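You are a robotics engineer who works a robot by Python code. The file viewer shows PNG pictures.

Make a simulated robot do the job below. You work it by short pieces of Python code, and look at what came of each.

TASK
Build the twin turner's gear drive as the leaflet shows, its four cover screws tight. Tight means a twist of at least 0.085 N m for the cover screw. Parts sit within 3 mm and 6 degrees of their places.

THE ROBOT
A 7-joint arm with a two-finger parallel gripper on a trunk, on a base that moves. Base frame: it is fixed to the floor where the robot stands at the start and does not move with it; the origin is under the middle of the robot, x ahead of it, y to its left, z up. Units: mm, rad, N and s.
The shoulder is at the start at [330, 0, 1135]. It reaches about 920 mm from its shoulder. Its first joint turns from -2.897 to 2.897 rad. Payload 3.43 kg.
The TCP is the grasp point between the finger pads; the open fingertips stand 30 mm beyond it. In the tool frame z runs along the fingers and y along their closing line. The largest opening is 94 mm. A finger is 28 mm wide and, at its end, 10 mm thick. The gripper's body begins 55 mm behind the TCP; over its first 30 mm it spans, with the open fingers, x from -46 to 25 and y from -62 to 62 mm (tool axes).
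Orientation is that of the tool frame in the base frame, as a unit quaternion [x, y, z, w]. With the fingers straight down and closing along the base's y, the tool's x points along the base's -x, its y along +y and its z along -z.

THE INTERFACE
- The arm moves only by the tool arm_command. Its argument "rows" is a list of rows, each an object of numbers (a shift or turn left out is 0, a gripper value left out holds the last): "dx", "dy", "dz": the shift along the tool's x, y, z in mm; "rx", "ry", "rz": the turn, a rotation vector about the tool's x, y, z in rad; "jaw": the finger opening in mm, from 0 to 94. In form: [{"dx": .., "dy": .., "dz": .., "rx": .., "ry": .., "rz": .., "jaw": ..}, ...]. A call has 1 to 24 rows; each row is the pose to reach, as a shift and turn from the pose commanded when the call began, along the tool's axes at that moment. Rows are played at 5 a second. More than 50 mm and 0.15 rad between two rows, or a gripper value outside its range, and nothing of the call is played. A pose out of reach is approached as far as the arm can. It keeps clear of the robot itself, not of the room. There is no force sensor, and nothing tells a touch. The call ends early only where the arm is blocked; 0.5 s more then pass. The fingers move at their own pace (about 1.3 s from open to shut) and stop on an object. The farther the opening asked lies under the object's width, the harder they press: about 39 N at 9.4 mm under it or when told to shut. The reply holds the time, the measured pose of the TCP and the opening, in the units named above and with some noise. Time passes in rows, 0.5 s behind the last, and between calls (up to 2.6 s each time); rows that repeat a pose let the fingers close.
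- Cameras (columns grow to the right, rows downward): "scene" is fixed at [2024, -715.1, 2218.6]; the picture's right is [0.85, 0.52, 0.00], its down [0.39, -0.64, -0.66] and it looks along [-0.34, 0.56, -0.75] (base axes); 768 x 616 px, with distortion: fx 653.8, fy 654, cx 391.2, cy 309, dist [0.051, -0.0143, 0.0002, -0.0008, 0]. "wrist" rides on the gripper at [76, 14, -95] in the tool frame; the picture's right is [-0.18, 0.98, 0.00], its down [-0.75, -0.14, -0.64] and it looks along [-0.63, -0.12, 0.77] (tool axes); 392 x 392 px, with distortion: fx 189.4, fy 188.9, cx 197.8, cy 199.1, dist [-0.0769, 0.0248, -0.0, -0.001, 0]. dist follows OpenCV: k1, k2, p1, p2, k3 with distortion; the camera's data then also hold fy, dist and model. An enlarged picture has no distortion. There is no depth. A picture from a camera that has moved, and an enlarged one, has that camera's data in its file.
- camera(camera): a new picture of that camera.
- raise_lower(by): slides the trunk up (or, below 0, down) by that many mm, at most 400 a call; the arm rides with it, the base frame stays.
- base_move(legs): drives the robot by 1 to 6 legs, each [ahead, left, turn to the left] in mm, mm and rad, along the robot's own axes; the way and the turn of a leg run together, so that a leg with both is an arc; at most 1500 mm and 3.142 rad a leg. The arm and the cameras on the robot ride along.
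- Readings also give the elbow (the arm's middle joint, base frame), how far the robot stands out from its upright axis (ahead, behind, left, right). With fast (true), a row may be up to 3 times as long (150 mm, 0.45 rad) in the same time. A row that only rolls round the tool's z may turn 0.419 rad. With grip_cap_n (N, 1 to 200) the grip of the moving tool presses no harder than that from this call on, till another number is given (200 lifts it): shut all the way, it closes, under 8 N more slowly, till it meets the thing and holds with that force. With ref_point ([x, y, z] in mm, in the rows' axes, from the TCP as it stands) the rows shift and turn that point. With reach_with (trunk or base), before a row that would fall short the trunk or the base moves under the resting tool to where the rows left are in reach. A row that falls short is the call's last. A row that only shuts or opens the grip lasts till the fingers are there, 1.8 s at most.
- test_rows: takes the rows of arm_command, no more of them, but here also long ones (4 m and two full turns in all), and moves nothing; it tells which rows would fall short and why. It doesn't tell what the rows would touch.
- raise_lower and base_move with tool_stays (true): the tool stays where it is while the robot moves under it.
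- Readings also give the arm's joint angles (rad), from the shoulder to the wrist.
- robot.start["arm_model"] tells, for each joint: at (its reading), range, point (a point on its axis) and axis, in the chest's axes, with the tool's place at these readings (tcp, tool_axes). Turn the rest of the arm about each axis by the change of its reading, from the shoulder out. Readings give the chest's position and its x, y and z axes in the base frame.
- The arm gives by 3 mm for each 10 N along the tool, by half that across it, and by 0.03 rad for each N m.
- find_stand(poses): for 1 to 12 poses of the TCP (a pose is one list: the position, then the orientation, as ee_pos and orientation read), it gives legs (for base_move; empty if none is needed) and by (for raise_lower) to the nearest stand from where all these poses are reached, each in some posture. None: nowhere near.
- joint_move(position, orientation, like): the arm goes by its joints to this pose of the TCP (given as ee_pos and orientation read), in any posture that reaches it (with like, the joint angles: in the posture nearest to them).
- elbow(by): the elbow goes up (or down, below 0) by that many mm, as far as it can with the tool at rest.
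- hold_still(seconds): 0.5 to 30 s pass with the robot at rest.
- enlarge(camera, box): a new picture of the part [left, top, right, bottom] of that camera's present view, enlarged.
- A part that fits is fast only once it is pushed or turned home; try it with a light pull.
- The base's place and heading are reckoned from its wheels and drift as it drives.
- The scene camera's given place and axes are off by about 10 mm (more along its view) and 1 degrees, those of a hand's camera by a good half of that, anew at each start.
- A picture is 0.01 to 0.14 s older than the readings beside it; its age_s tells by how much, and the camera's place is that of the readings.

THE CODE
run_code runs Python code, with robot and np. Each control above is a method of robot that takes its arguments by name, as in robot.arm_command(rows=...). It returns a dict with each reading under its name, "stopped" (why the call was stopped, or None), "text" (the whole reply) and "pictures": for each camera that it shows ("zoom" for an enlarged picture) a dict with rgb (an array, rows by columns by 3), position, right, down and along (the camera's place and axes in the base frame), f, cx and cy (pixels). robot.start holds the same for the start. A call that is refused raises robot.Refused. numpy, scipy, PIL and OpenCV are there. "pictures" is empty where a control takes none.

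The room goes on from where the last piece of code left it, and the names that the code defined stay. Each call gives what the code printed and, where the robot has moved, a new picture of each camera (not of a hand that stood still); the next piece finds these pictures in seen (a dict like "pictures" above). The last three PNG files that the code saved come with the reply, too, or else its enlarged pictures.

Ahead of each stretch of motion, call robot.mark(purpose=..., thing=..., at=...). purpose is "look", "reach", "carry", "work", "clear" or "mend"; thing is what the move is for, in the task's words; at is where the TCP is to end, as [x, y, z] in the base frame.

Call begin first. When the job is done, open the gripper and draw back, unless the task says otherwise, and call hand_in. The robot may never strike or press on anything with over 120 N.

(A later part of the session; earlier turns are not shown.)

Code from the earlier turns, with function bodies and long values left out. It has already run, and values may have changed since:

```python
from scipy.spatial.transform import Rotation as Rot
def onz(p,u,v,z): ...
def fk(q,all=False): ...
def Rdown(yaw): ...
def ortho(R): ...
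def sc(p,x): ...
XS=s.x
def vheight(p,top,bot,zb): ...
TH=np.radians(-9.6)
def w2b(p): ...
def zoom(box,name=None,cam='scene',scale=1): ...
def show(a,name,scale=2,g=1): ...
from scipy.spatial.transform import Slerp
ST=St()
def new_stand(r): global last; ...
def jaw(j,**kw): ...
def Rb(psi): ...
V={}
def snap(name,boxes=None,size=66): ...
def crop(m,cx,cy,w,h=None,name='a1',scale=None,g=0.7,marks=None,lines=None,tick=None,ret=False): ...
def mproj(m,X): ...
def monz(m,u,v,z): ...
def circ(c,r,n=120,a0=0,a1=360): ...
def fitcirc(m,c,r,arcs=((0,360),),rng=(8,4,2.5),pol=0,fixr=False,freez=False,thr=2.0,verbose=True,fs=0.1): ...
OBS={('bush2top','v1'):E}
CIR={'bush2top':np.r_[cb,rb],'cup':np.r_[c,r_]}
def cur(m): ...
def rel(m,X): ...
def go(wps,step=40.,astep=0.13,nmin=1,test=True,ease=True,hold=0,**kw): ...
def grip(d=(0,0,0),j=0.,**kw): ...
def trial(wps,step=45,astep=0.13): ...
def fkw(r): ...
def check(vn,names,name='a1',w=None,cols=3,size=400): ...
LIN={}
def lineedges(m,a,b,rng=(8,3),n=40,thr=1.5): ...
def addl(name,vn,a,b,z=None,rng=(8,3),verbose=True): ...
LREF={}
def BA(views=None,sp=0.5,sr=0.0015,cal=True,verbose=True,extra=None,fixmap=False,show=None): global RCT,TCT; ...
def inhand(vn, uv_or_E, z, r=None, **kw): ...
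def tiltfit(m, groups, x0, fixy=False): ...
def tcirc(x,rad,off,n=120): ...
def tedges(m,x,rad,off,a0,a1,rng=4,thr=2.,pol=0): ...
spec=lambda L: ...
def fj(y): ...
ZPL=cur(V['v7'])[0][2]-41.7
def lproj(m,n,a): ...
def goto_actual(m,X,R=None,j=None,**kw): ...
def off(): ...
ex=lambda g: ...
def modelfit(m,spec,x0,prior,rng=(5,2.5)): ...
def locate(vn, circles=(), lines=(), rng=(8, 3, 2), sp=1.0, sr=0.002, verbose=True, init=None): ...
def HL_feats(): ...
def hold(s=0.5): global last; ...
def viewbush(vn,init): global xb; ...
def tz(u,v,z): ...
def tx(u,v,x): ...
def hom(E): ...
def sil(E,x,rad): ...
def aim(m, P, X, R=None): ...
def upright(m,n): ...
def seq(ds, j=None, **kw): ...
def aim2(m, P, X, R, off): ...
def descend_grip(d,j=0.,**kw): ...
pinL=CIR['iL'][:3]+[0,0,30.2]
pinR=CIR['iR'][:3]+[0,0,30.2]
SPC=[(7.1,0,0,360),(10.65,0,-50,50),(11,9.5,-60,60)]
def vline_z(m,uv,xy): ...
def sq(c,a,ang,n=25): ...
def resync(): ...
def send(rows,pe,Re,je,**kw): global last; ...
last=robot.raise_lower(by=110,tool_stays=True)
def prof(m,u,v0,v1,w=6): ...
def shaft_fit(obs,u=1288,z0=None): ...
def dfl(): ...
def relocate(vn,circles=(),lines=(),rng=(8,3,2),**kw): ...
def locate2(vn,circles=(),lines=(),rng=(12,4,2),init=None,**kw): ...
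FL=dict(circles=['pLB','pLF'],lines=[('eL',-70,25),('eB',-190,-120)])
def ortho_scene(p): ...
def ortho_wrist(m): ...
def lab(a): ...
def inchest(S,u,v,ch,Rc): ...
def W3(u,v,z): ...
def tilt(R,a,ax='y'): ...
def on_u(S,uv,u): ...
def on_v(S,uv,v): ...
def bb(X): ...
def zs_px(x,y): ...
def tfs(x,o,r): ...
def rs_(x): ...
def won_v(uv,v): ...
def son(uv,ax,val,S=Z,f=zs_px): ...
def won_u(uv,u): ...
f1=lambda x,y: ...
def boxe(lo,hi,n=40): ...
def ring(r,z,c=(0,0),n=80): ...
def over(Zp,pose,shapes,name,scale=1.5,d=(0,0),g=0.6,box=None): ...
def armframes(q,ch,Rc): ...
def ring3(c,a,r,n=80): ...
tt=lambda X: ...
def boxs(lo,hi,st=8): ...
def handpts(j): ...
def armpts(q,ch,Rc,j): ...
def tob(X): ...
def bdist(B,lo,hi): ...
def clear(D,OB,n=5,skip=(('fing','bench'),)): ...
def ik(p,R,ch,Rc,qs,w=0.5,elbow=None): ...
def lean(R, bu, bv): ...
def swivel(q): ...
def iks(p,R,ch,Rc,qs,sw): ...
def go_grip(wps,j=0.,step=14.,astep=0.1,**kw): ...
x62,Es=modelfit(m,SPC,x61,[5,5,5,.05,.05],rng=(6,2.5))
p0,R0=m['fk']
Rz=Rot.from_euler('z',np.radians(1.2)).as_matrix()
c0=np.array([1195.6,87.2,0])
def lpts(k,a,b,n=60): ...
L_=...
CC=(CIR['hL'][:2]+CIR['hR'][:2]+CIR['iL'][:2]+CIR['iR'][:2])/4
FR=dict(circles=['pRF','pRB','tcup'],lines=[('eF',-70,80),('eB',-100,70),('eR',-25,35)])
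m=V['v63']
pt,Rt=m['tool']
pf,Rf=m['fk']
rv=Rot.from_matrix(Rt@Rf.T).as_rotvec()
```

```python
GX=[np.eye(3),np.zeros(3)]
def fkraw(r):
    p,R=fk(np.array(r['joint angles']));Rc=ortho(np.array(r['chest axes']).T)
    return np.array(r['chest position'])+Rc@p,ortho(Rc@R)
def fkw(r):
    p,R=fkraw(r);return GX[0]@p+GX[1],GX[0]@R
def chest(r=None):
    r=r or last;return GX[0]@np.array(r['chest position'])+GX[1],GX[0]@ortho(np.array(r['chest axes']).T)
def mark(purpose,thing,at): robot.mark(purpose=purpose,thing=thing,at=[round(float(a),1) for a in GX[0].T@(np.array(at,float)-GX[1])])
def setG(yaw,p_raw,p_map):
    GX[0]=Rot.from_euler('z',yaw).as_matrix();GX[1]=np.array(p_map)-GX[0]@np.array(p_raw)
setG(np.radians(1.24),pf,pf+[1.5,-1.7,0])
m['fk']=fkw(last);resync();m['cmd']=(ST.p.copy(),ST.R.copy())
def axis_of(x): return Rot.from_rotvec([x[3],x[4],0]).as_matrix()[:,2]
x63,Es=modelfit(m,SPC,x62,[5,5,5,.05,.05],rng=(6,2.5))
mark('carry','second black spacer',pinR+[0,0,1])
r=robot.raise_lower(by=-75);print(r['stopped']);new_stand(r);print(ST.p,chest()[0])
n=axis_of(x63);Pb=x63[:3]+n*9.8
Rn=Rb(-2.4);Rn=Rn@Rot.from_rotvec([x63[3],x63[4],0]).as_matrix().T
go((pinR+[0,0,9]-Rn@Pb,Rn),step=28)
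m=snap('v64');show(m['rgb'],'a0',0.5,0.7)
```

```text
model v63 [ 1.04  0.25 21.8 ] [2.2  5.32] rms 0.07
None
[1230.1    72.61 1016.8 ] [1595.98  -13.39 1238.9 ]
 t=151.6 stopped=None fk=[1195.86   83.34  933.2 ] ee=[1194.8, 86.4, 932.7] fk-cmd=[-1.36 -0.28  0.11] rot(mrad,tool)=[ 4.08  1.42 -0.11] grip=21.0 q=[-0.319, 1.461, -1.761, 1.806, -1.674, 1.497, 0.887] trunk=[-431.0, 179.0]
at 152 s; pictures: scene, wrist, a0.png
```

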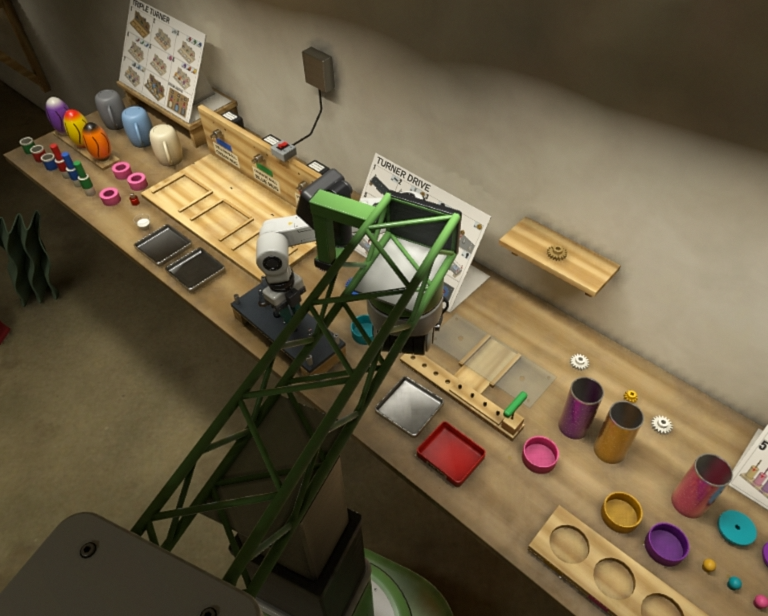

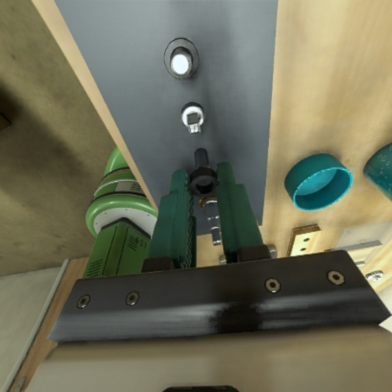

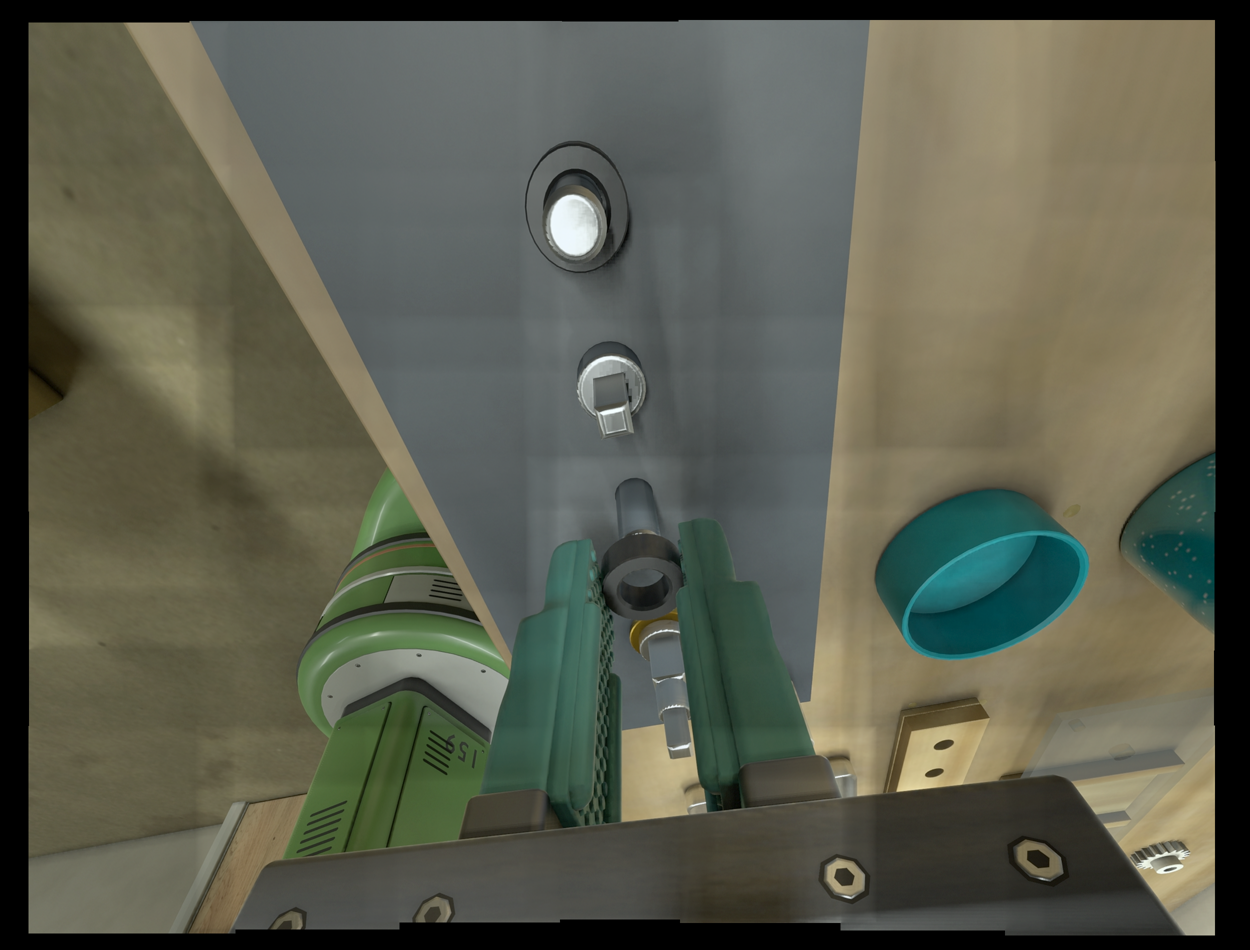

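```python
m=V['v64']
CIR['pinRbase']=np.r_[pinR[:2],862.35,6.0]
F64=dict(circles=['tcup',('pinRbase',((100,235),))],lines=[('eF',-100,20),('eB',-170,60)])
locate2('v64',rng=(14,5,2),sp=2,sr=0.004,**F64)
x64,Es=modelfit(m,SPC,x63,[1,1,1,.02,.02],rng=(4,2.5))
p0,R0=cur(m);n=axis_of(x64);Pb=x64[:3]+n*9.8
print('bottom - pin top',p0+R0@Pb-pinR,'tilt',np.degrees((R0@n)[:2]))
c,r_,E=fitcirc(m,pinL,4.6);print(c-pinL)
c,r_,E=fitcirc(m,np.r_[CC,872.3],10,arcs=((0,360),));print(c[:2]-CC)
crop(m,1260,980,420,660,'a0',g=0.6,lines=[mproj(m,circ(pinR-[0,0,z],6,60)) for z in (0.8,15,30.2)]+[tcirc(x64,r,o) for r,o,_,_ in SPC]+[E],scale=1.8)
```

```text
locate v64 [1195.66   83.8   933.33] tool-fk [-0.2   0.46  0.13] tool-cmd [-1.56  0.17  0.24] [-0.1  -0.06  0.01] {'tcup': (118, 0.3), 'pinRbase': (45, 0.2), 'eF': (40, 0.2), 'eB': (27, 0.1)}
model v64 [ 1.07  0.21 21.78] [1.92 5.25] rms 0.08
bottom - pin top [-1.6   0.08  9.25] tilt [0.1  0.05]
circle v64 [1124.14  100.54  892.55] d=8.90 n 103 / 103 rms 0.091
[-0.35  0.33  0.  ]
circle v64 [1161.52   92.53  872.3 ] d=17.78 n 77 / 78 rms 0.079
[0.04 0.19]
at 152 s; pictures: a0.png
```

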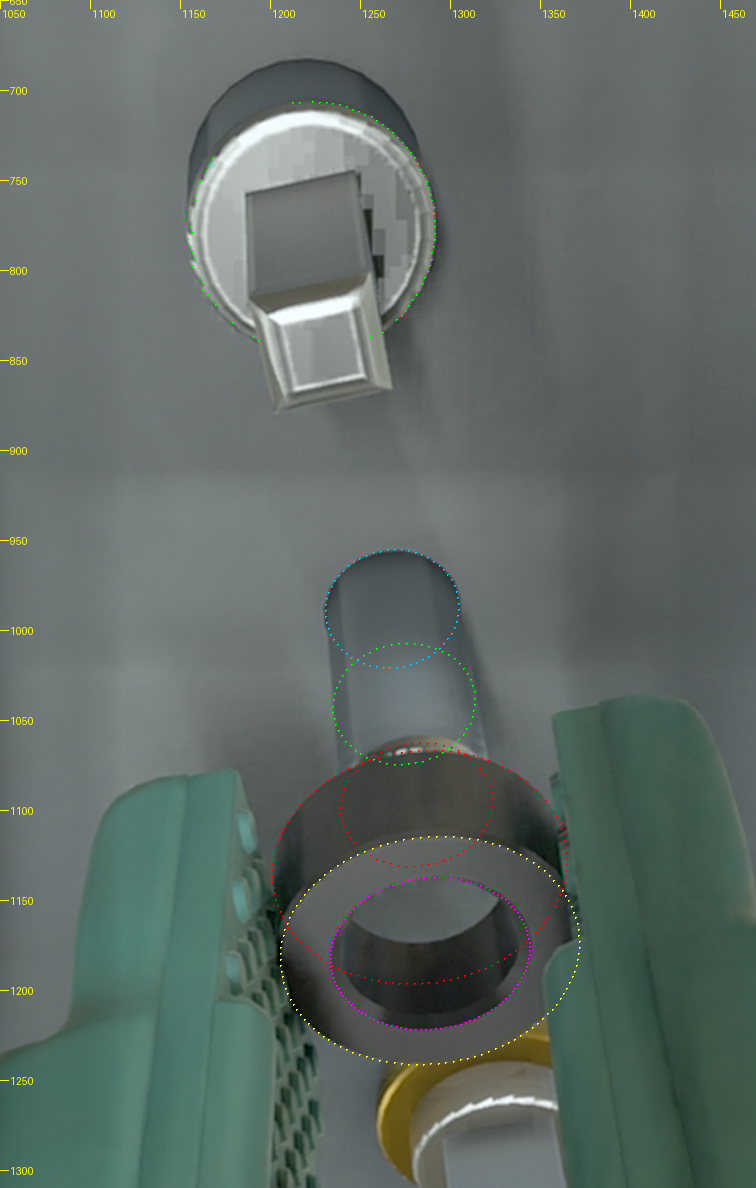

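```python
pc,Rcm=aim(m,Pb,pinR+[0,0,0])
d0=dfl()
go([(pc+[0,0,4],Rcm),(pc+[0,0,-5],Rcm)],step=3.6)
m=snap('v65',[(100,40,340,270)])
locate2('v65',init='v64',rng=(8,4,2),**F64)
x65,Es=modelfit(m,SPC,x64,[1,1,1,.02,.02],rng=(4,2.5))
p0,R0=cur(m);n=axis_of(x65);Pb=x65[:3]+n*9.8
print('bottom - pin top',p0+R0@Pb-pinR,'tilt',np.degrees((R0@n)[:2]),dfl()-d0)
crop(m,1280,1130,300,330,'a0',g=0.6,lines=[tcirc(x65,r,o) for r,o,_,_ in SPC],scale=2.5)
```

```text
t=153.3 stopped=None fk=[1197.94   83.67  918.56] ee=[1197.0, 87.2, 917.9] fk-cmd=[-0.88  0.13 -0.28] rot(mrad,tool)=[ 4.68  2.34 -2.15] grip=21.0 q=[-0.316, 1.442, -1.784, 1.801, -1.698, 1.478, 0.883] trunk=[-431.0, 179.0]
locate v65 [1197.84   84.68  918.51] tool-fk [-0.11  1.01 -0.05] tool-cmd [-0.98  1.14 -0.33] [-0.16 -0.08 -0.04] {'tcup': (75, 0.3), 'pinRbase': (45, 0.3), 'eF': (29, 0.1), 'eB': (21, 0.3)}
model v65 [ 1.16  0.24 21.63] [2.2  5.48] rms 0.07
bottom - pin top [ 0.39  0.93 -5.44] tilt [-0.27 -0.25] [-0.35  0.49  0.44]
at 153 s; pictures: scene, wrist, a0.png
```

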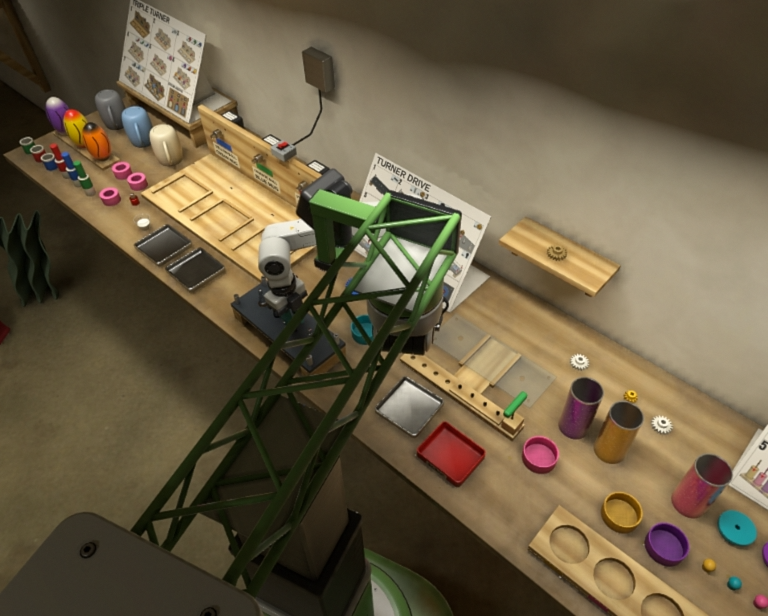

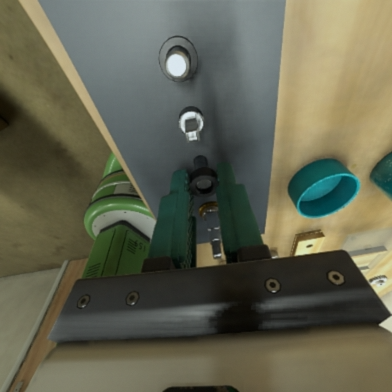

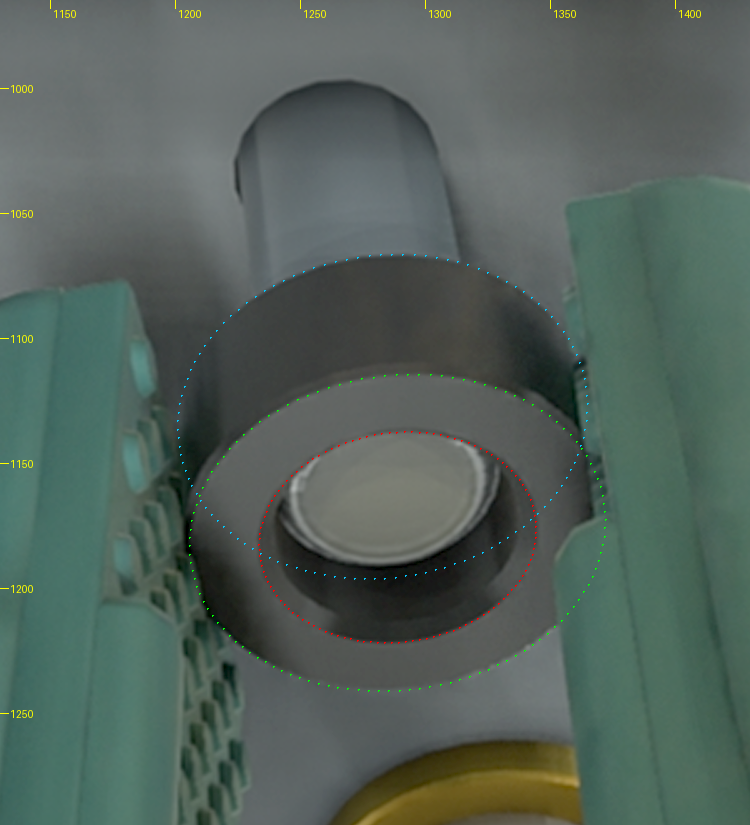

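```python
dz=(p0+R0@Pb)[2]-(862.35+2.0)
go((ST.p+[-0.2,-0.4,-dz],None),step=8)
print(dfl()-d0)
mark('clear','second black spacer',ST.p+[0,0,60])
jaw(38)
m=snap('v66',[(130,110,280,280)])
crop(m,1280,1180,330,330,'a0',g=0.6,scale=2.2)
p=zoom([490,205,690,470],None);show(p['rgb'],'a1',1.5,0.7);zW=p;print(p['rgb'].shape)
```

```text
t=154.5 stopped=None fk=[1198.     83.95  896.84] ee=[1197.1, 87.2, 895.6] fk-cmd=[-0.62  0.8   0.73] rot(mrad,tool)=[ 3.77 -0.26 -2.17] grip=21.0 q=[-0.321, 1.412, -1.815, 1.777, -1.73, 1.454, 0.874] trunk=[-431.0, 179.0]
[-0.55  1.24 -0.53]
 t=155.2 stopped=None fk=[1198.58   84.1   896.21] ee=[1197.0, 87.5, 895.2] fk-cmd=[-0.04  0.96  0.09] rot(mrad,tool)=[ 2.57 -1.84 -2.43] grip=37.6 q=[-0.321, 1.412, -1.817, 1.777, -1.73, 1.454, 0.874] trunk=[-431.0, 179.0]
(614, 768, 3)
at 155 s; pictures: scene, wrist, a0.png, a1.png
```

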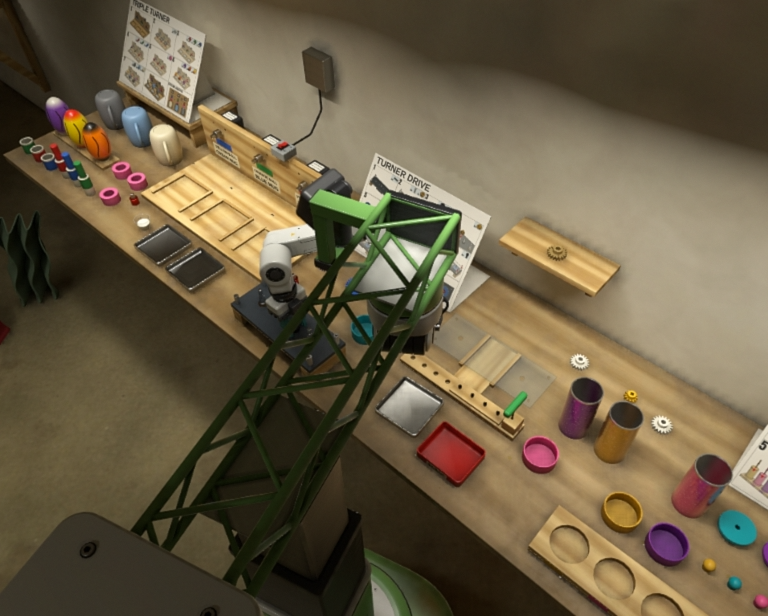

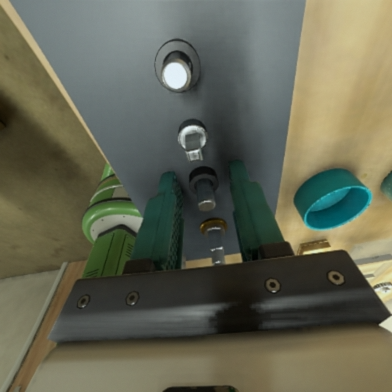

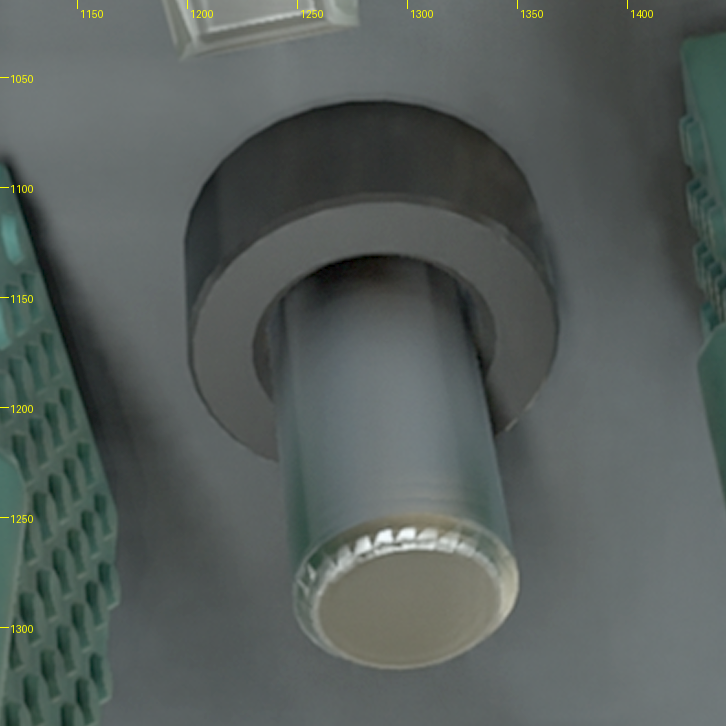

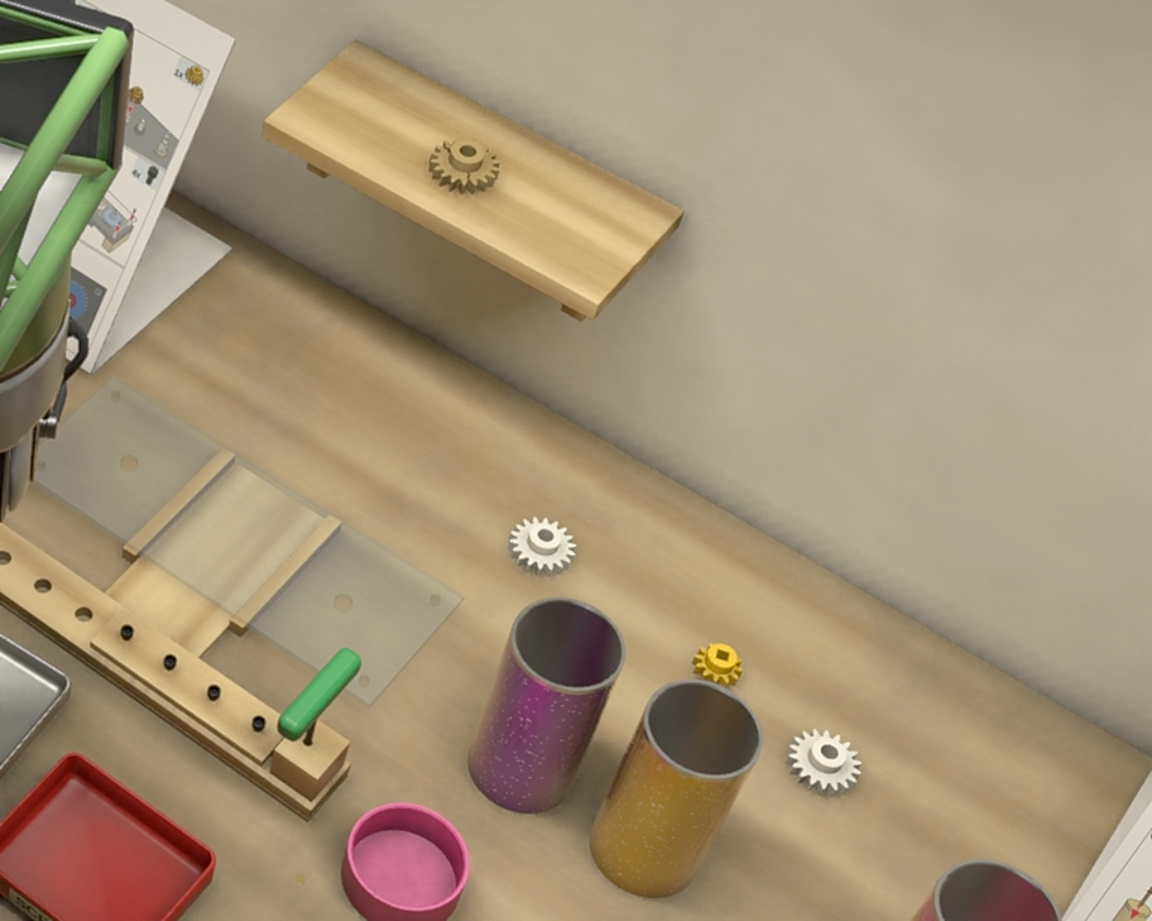

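```python
ZW=sc(zW,XS);px=lambda x,y:((x+.5)/1.5-.5,(y+.5)/1.5-.5)
for uv in [(172,195),(600,435),(1150,757)]: print('wall foot',bb(onz(ZW,*px(*uv),800.5)))
vw=w2b(onz(ZW,*px(600,435),800.5))[1]
A=on_v(ZW,px(357,41),vw);B=on_v(ZW,px(684,213),vw);print('shelf back',A,B)
zsft=(A[2]+B[2])/2
for uv in [(263,123),(598,303)]: print('shelf front',bb(onz(ZW,*px(*uv),zsft)))
print('shelf underside',on_u(ZW,px(595,319),w2b(onz(ZW,*px(598,303),zsft))[0]),'bracket',on_v(ZW,px(580,321),490))
for nm,top,bot in [('purple',(568,645),(523,762)),('gold',(702,729),(648,843))]:
    Bb,T=vheight(ZW,px(*top),px(*bot),800.5);print(nm,bb(Bb),bb(T))
for nm,uv in [('white1',(545,536)),('pinion',(723,654)),('white2',(828,752))]: print(nm,bb(onz(ZW,*px(*uv),819)))
p=zoom([616,384,646,408],None);show(p['rgb'],'a0',1,0.8);zP=p
m=V['v64']
crop(m,1222,790,220,240,'a1',g=0.7)
m=V['v63']
crop(m,1178,312,130,130,'a2',g=0.7)
```

```text
wall foot [202.7 574.7 800.5]
wall foot [625.2 582.9 800.5]
wall foot [1070.9  580.3  800.5]
shelf back [ 348.  583. 1055.] [ 629.  583. 1054.]
shelf front [ 347.6  460.6 1054.5]
shelf front [ 628.1  464.6 1054.5]
shelf underside [ 628.  469. 1034.] bracket [ 612.  490. 1003.]
purple [739.6 280.8 800.5] [740.  280.9 948.5]
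gold [838.9 282.1 800.5] [838.4 282.1 947.4]
white1 [649.9 451.5 819. ]
pinion [803.5 444.  819. ]
white2 [899.1 418.2 819. ]
at 155 s; pictures: a0.png, a1.png, a2.png
```

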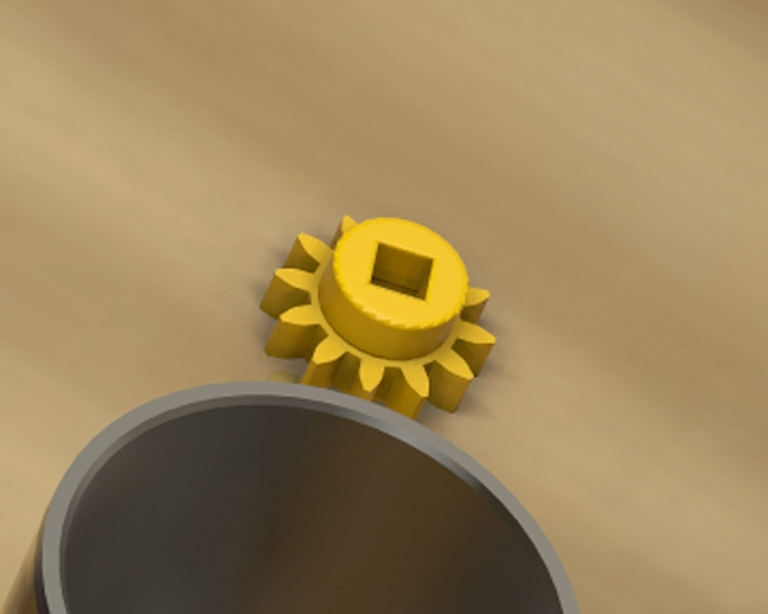

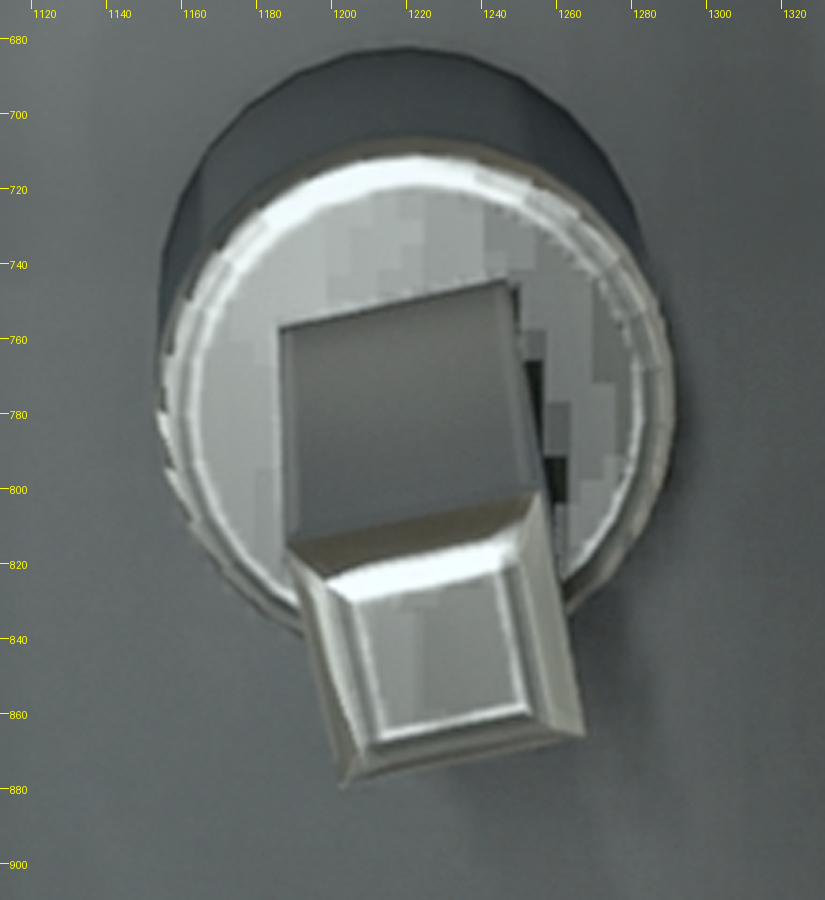

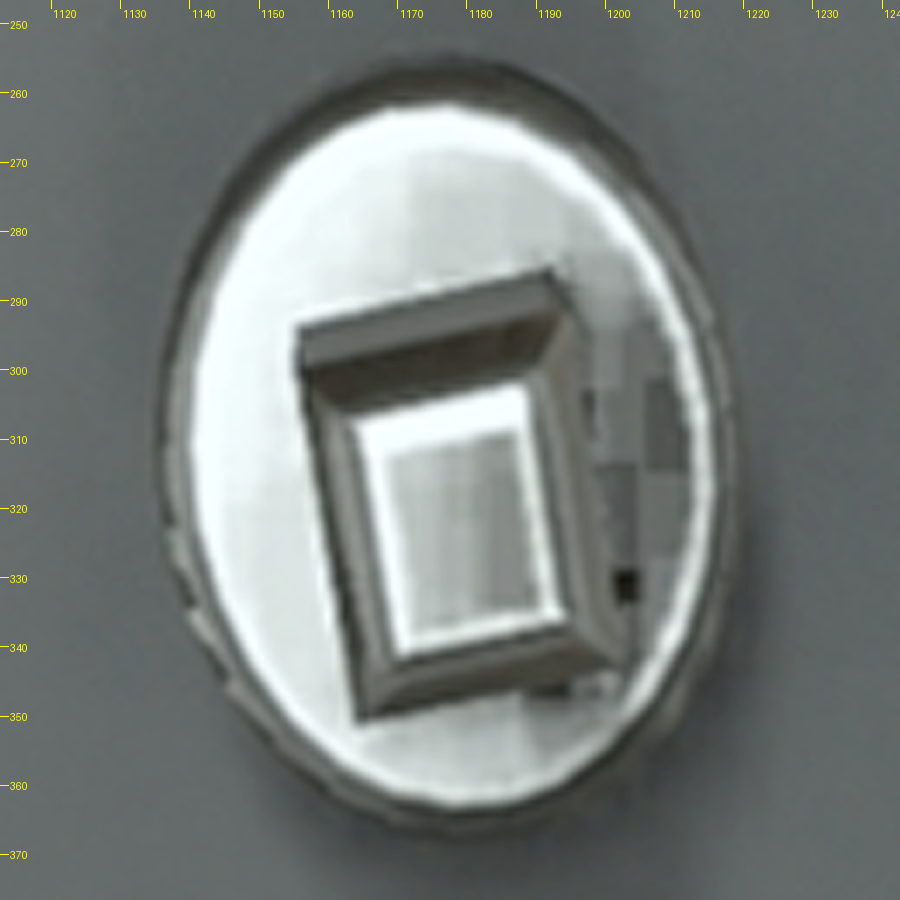

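```python
def sqfit(P):
    P=np.array(P)[:,:2];c=P.mean(0);d=P-c;z=d[:,0]+1j*d[:,1];a=np.angle((z**4).sum())/4-np.pi/4;a=(a+np.pi/4)%(np.pi/2)-np.pi/4
    return c,np.abs(z).mean()*np.sqrt(2),np.degrees(a)
m=V['v64']
A,B=monz(m,1186,757,872.3),monz(m,1248,744,872.3);print(A,B,np.linalg.norm(A-B),np.degrees(np.arctan2(*(B-A)[1::-1]))-90)
zc_=vline_z(m,(1189,815),A);print('chamfer start z',zc_)
print(sqfit([monz(m,*uv,zc_) for uv in [(1188.5,815),(1257,800),(1268,866),(1202.5,879.5)]]))
print('top z',vline_z(m,(1229,848),CC),sqfit([monz(m,*uv,vline_z(m,(1229,848),CC)) for uv in [(1206,830),(1246,821),(1253,859),(1213,867)]]))
print(sqfit([monz(V['v63'],*uv,zc_) for uv in [(1155.7,299.7),(1194,291),(1203,342.5),(1164,351)]]))
ZP_=sc(zP,XS);s_=sqfit([onz(ZP_,*uv,820) for uv in [(378,241),(434,254),(426,299),(371,282)]]);print(s_,w2b(s_[0]),'rel bench',s_[2]-np.degrees(TH))
print('hub',np.linalg.norm(onz(ZP_,333,265,820)-onz(ZP_,468,282,820)))
OBB=dict(wall=((-2000,580,0),(2000,700,3000)),shelf=((345,458,1030),(632,590,1075)),brk=((595,480,990),(620,590,1035)),purple=((697,238,800),(783,324,950)),gold=((796,239,800),(882,325,950)),pink=((995,240,800),(1085,330,965)),
 teal=((110,228,800),(196,314,965)),key=((610,120,800),(645,235,905)),leaf1=((-135,365,800),(278,460,935)),leaf2=((-135,440,930),(278,560,1062)),upright=((-820,370,800),(-195,460,1005)),
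 shafts=((-110,-15,800),(115,15,920)),housing=((-175,-70,800),(180,70,896)),bench=((-1400,-110,700),(1500,590,800.5)),leafT=((1090,370,800),(1500,590,1080)))
def pathcheck(wps,j=None,sw=3,OB=None,n=2,fr=(0.5,1),q=None):
    ch,Rc=chest();q=np.array(last['joint angles']) if q is None else q;pp,RR=ST.p,ST.R;jj=ST.jaw if j is None else j
    for w in wps:
        Rw=w[1] if len(w)>1 and w[1] is not None else RR
        for f in fr:
            Ri=Slerp([0,1],Rot.from_matrix(np.array([RR,Rw])))(f).as_matrix();P=pp+(np.array(w[0])-pp)*f
            q,e=iks(P,Ri,ch,Rc,q,sw);print(bb(P),'e%.1f'%e,'d%d'%swivel(q)[1],'q7 %.2f'%q[6],clear(armpts(q,ch,Rc,jj),OB or OBB,n))
        pp,RR=np.array(w[0]),Rw
    return q
print(bb(chest()[0]))
```

```text
[1156.97   89.24  872.3 ] [1158.72   97.17  872.3 ] 8.11429443851752 -12.434289704874246
chamfer start z 890.3965793229152
(array([1161.76,   92.4 ]), np.float64(8.099421205272835), np.float64(-12.378393027312976))
top z 892.8810207941667 (array([1161.14,   92.62]), np.float64(4.669437225848154), np.float64(-12.537928980703525))
(array([1161.08,   92.53]), np.float64(7.902600290341823), np.float64(-11.795737197409267))
(array([2023.14,  393.92]), np.float64(8.695311627753666), np.float64(11.913925457544364)) [804.16 442.22] rel bench 21.513925457544364
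hub 20.915665477239155
[ 450.9  -30.7 1238.9]
at 155 s; pictures: none, as the robot has not moved
```

```python
PIN=np.r_[s_[0],820.]
Rp=Rdown(np.radians(11.9))
wl=[(ST.p+[0,0,30],None,None,20),(ST.p+[0,8,75],None,None,35)]
wr=[(W3(120,170,1020),Rb(0)),(W3(330,305,1030),Rb(7)),(W3(580,350,1025),Rb(14)),(W3(750,415,985),Rp),(PIN+[-3,-2,70],Rp)]
q=pathcheck(wl+wr,j=40)
print(trial(wl+wr))
```

```text
[ 43.   -1.7 911.1] e0.0 d445 q7 0.89 [(-17.2, 'fing', 'housing'), (2.5, 'fing', 'shafts')]
[ 43.   -1.7 926.1] e0.0 d441 q7 0.89 [(-2.2, 'fing', 'housing'), (3.0, 'fing', 'shafts')]
[ 42.3   2.2 948.6] e0.0 d437 q7 0.89 [(1.1, 'fing', 'shafts'), (20.3, 'fing', 'housing')]
[ 41.7   6.2 971.1] e0.0 d434 q7 0.88 [(19.1, 'fing', 'shafts'), (42.8, 'fing', 'housing')]
[ 80.8  88.1 995.6] e0.0 d398 q7 0.71 [(62.4, 'fing', 'shafts'), (68.4, 'fing', 'housing')]
[ 120.  170. 1020.] e0.0 d387 q7 0.46 [(37.5, 'fing', 'teal'), (107.5, 'body', 'teal')]
[ 225.   237.5 1025. ] e0.0 d350 q7 0.14 [(32.8, 'fing', 'teal'), (110.4, 'body', 'teal')]
[ 330.  305. 1030.] e0.0 d356 q7 -0.28 [(80.2, 'fing', 'leaf1'), (96.5, 'body', 'leaf2')]
[ 455.   327.5 1027.5] e0.0 d358 q7 -0.71 [(79.4, 'body', 'shelf'), (94.5, 'fing', 'shelf')]
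[ 580.  350. 1025.] e0.0 d402 q7 -1.17 [(56.0, 'body', 'shelf'), (71.6, 'fing', 'shelf')]
[ 665.   382.5 1005. ] e0.0 d466 q7 -1.52 [(34.0, 'body', 'shelf'), (43.4, 'fing', 'purple')]
[750. 415. 985.] e0.0 d539 q7 -1.87 [(49.3, 'cam', 'shelf'), (58.2, 'fing', 'purple')]
[775.8 427.4 937.5] e0.0 d570 q7 -1.97 [(48.8, 'cam', 'shelf'), (66.6, 'fing', 'purple')]
[801.5 439.7 890. ] e0.0 d604 q7 -2.08 [(60.9, 'body', 'gold'), (62.8, 'cam', 'shelf')]
every row is in reach
at 155 s; pictures: scene, wrist
```

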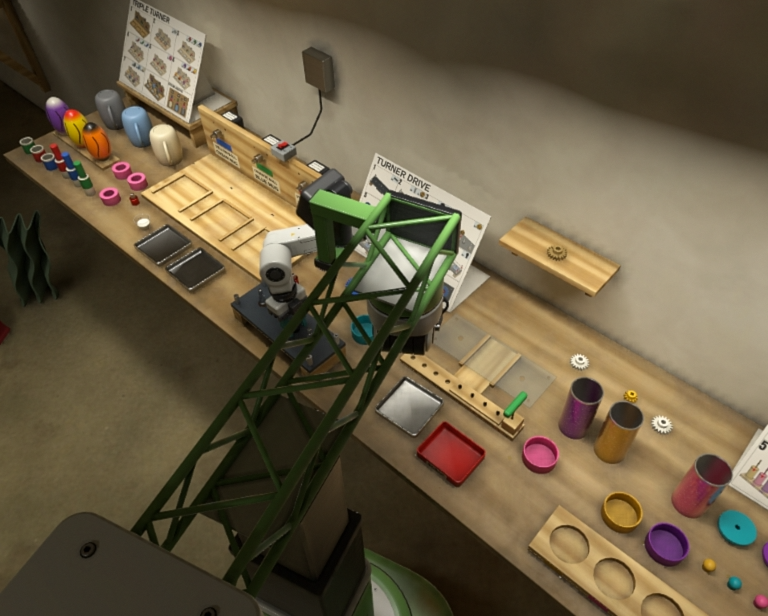

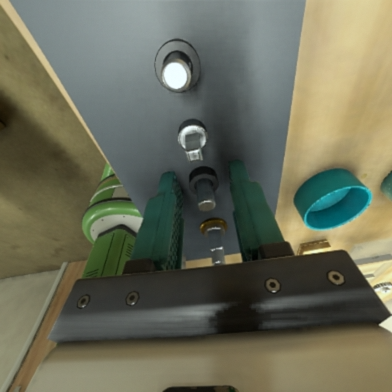

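```python
wr=[(W3(120,165,1022),Rb(0)),(W3(330,300,1030),Rb(7)),(W3(580,335,1025),Rb(14)),(W3(765,402,990),Rp),(PIN+[-3,-2,70],Rp,None,35)]
go(wl,ease=False)
mark('reach','yellow pinion',PIN+[0,0,21])
go(wr,step=46)
m=snap('v67');show(m['rgb'],'a0',0.5,0.7)
```

```text
t=156.7 stopped=None fk=[1198.13   88.8   972.49] ee=[1196.1, 92.8, 971.7] fk-cmd=[-0.5  -2.34  1.37] rot(mrad,tool)=[ 3.84 -0.41 -2.8 ] grip=37.6 q=[-0.3, 1.522, -1.709, 1.834, -1.604, 1.536, 0.881] trunk=[-431.0, 179.0]
 t=161.9 stopped=None fk=[2020.99  392.85  886.34] ee=[2025.7, 377.7, 885.3] fk-cmd=[ 0.85  0.93 -3.66] rot(mrad,tool)=[-3.05  5.17  2.69] grip=37.6 q=[1.524, 1.421, -1.754, 1.093, -1.616, 1.34, -2.082] trunk=[-431.0, 179.0]
at 162 s; pictures: scene, wrist, a0.png
```

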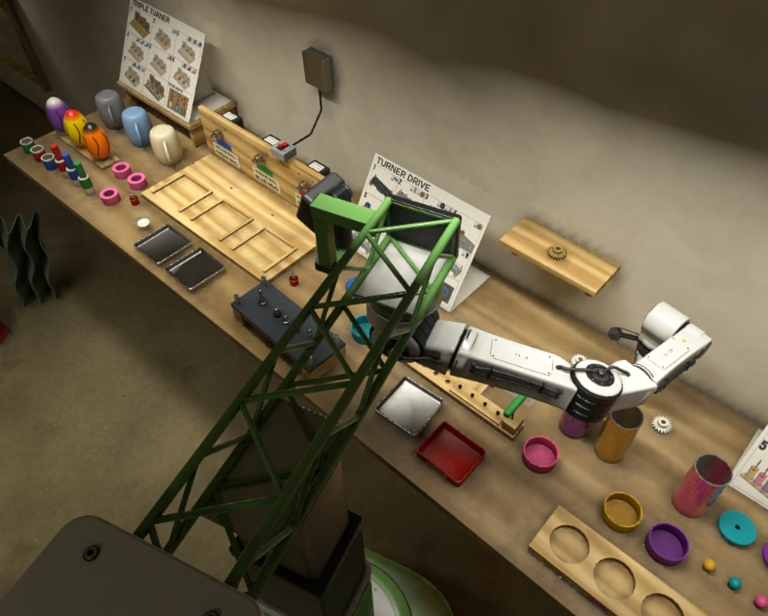

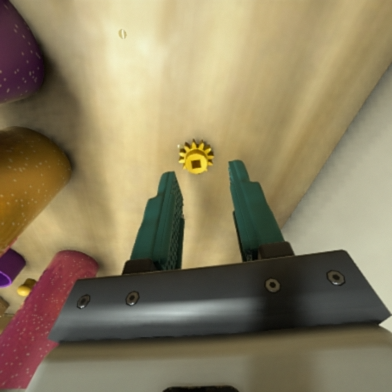

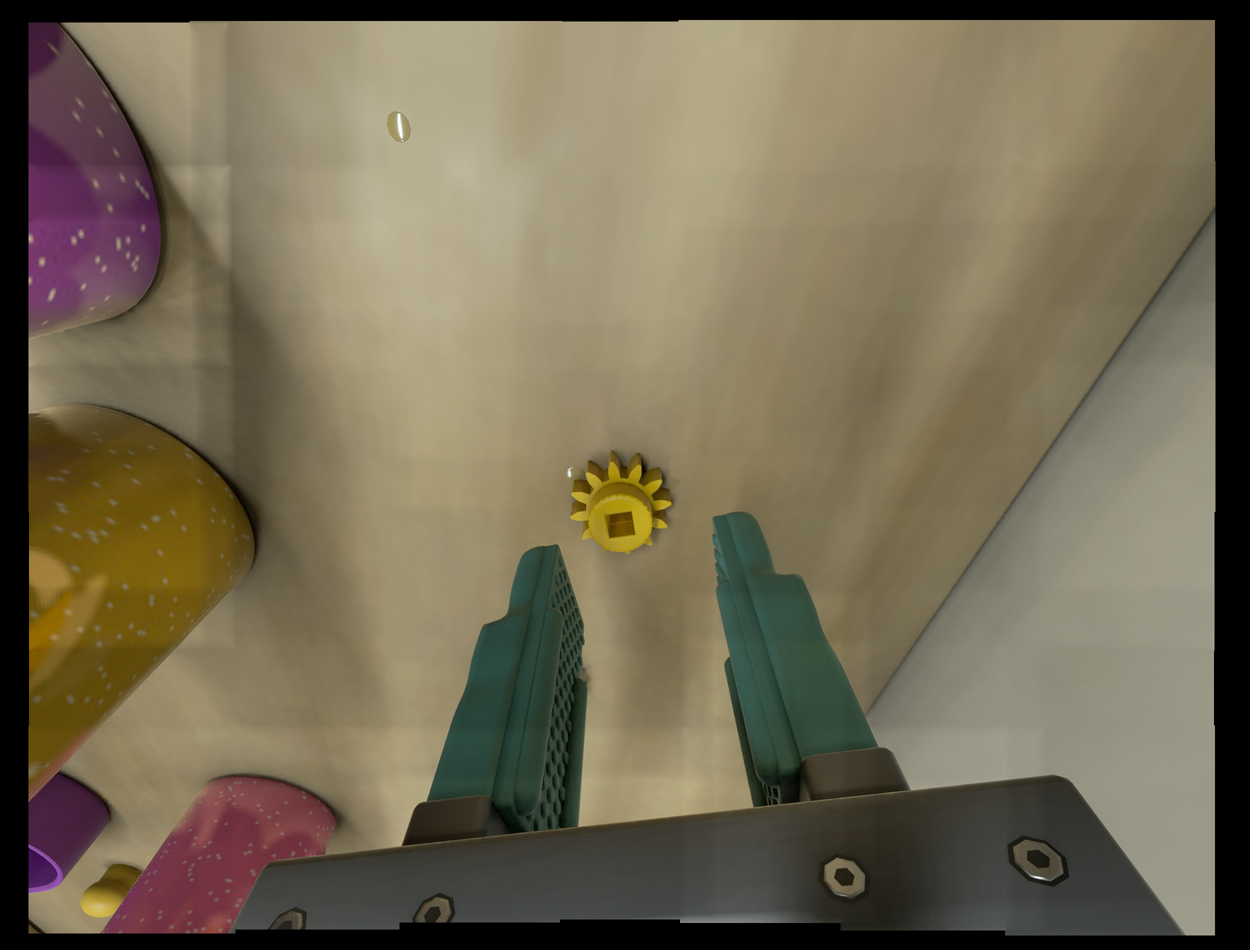

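```python
m=V['v67']
crop(m,1242,1005,240,240,'a0',g=0.8)
show(zP['rgb'][190:440,240:520],'a1',3.5)
```

```text
at 162 s; pictures: a0.png, a1.png
```

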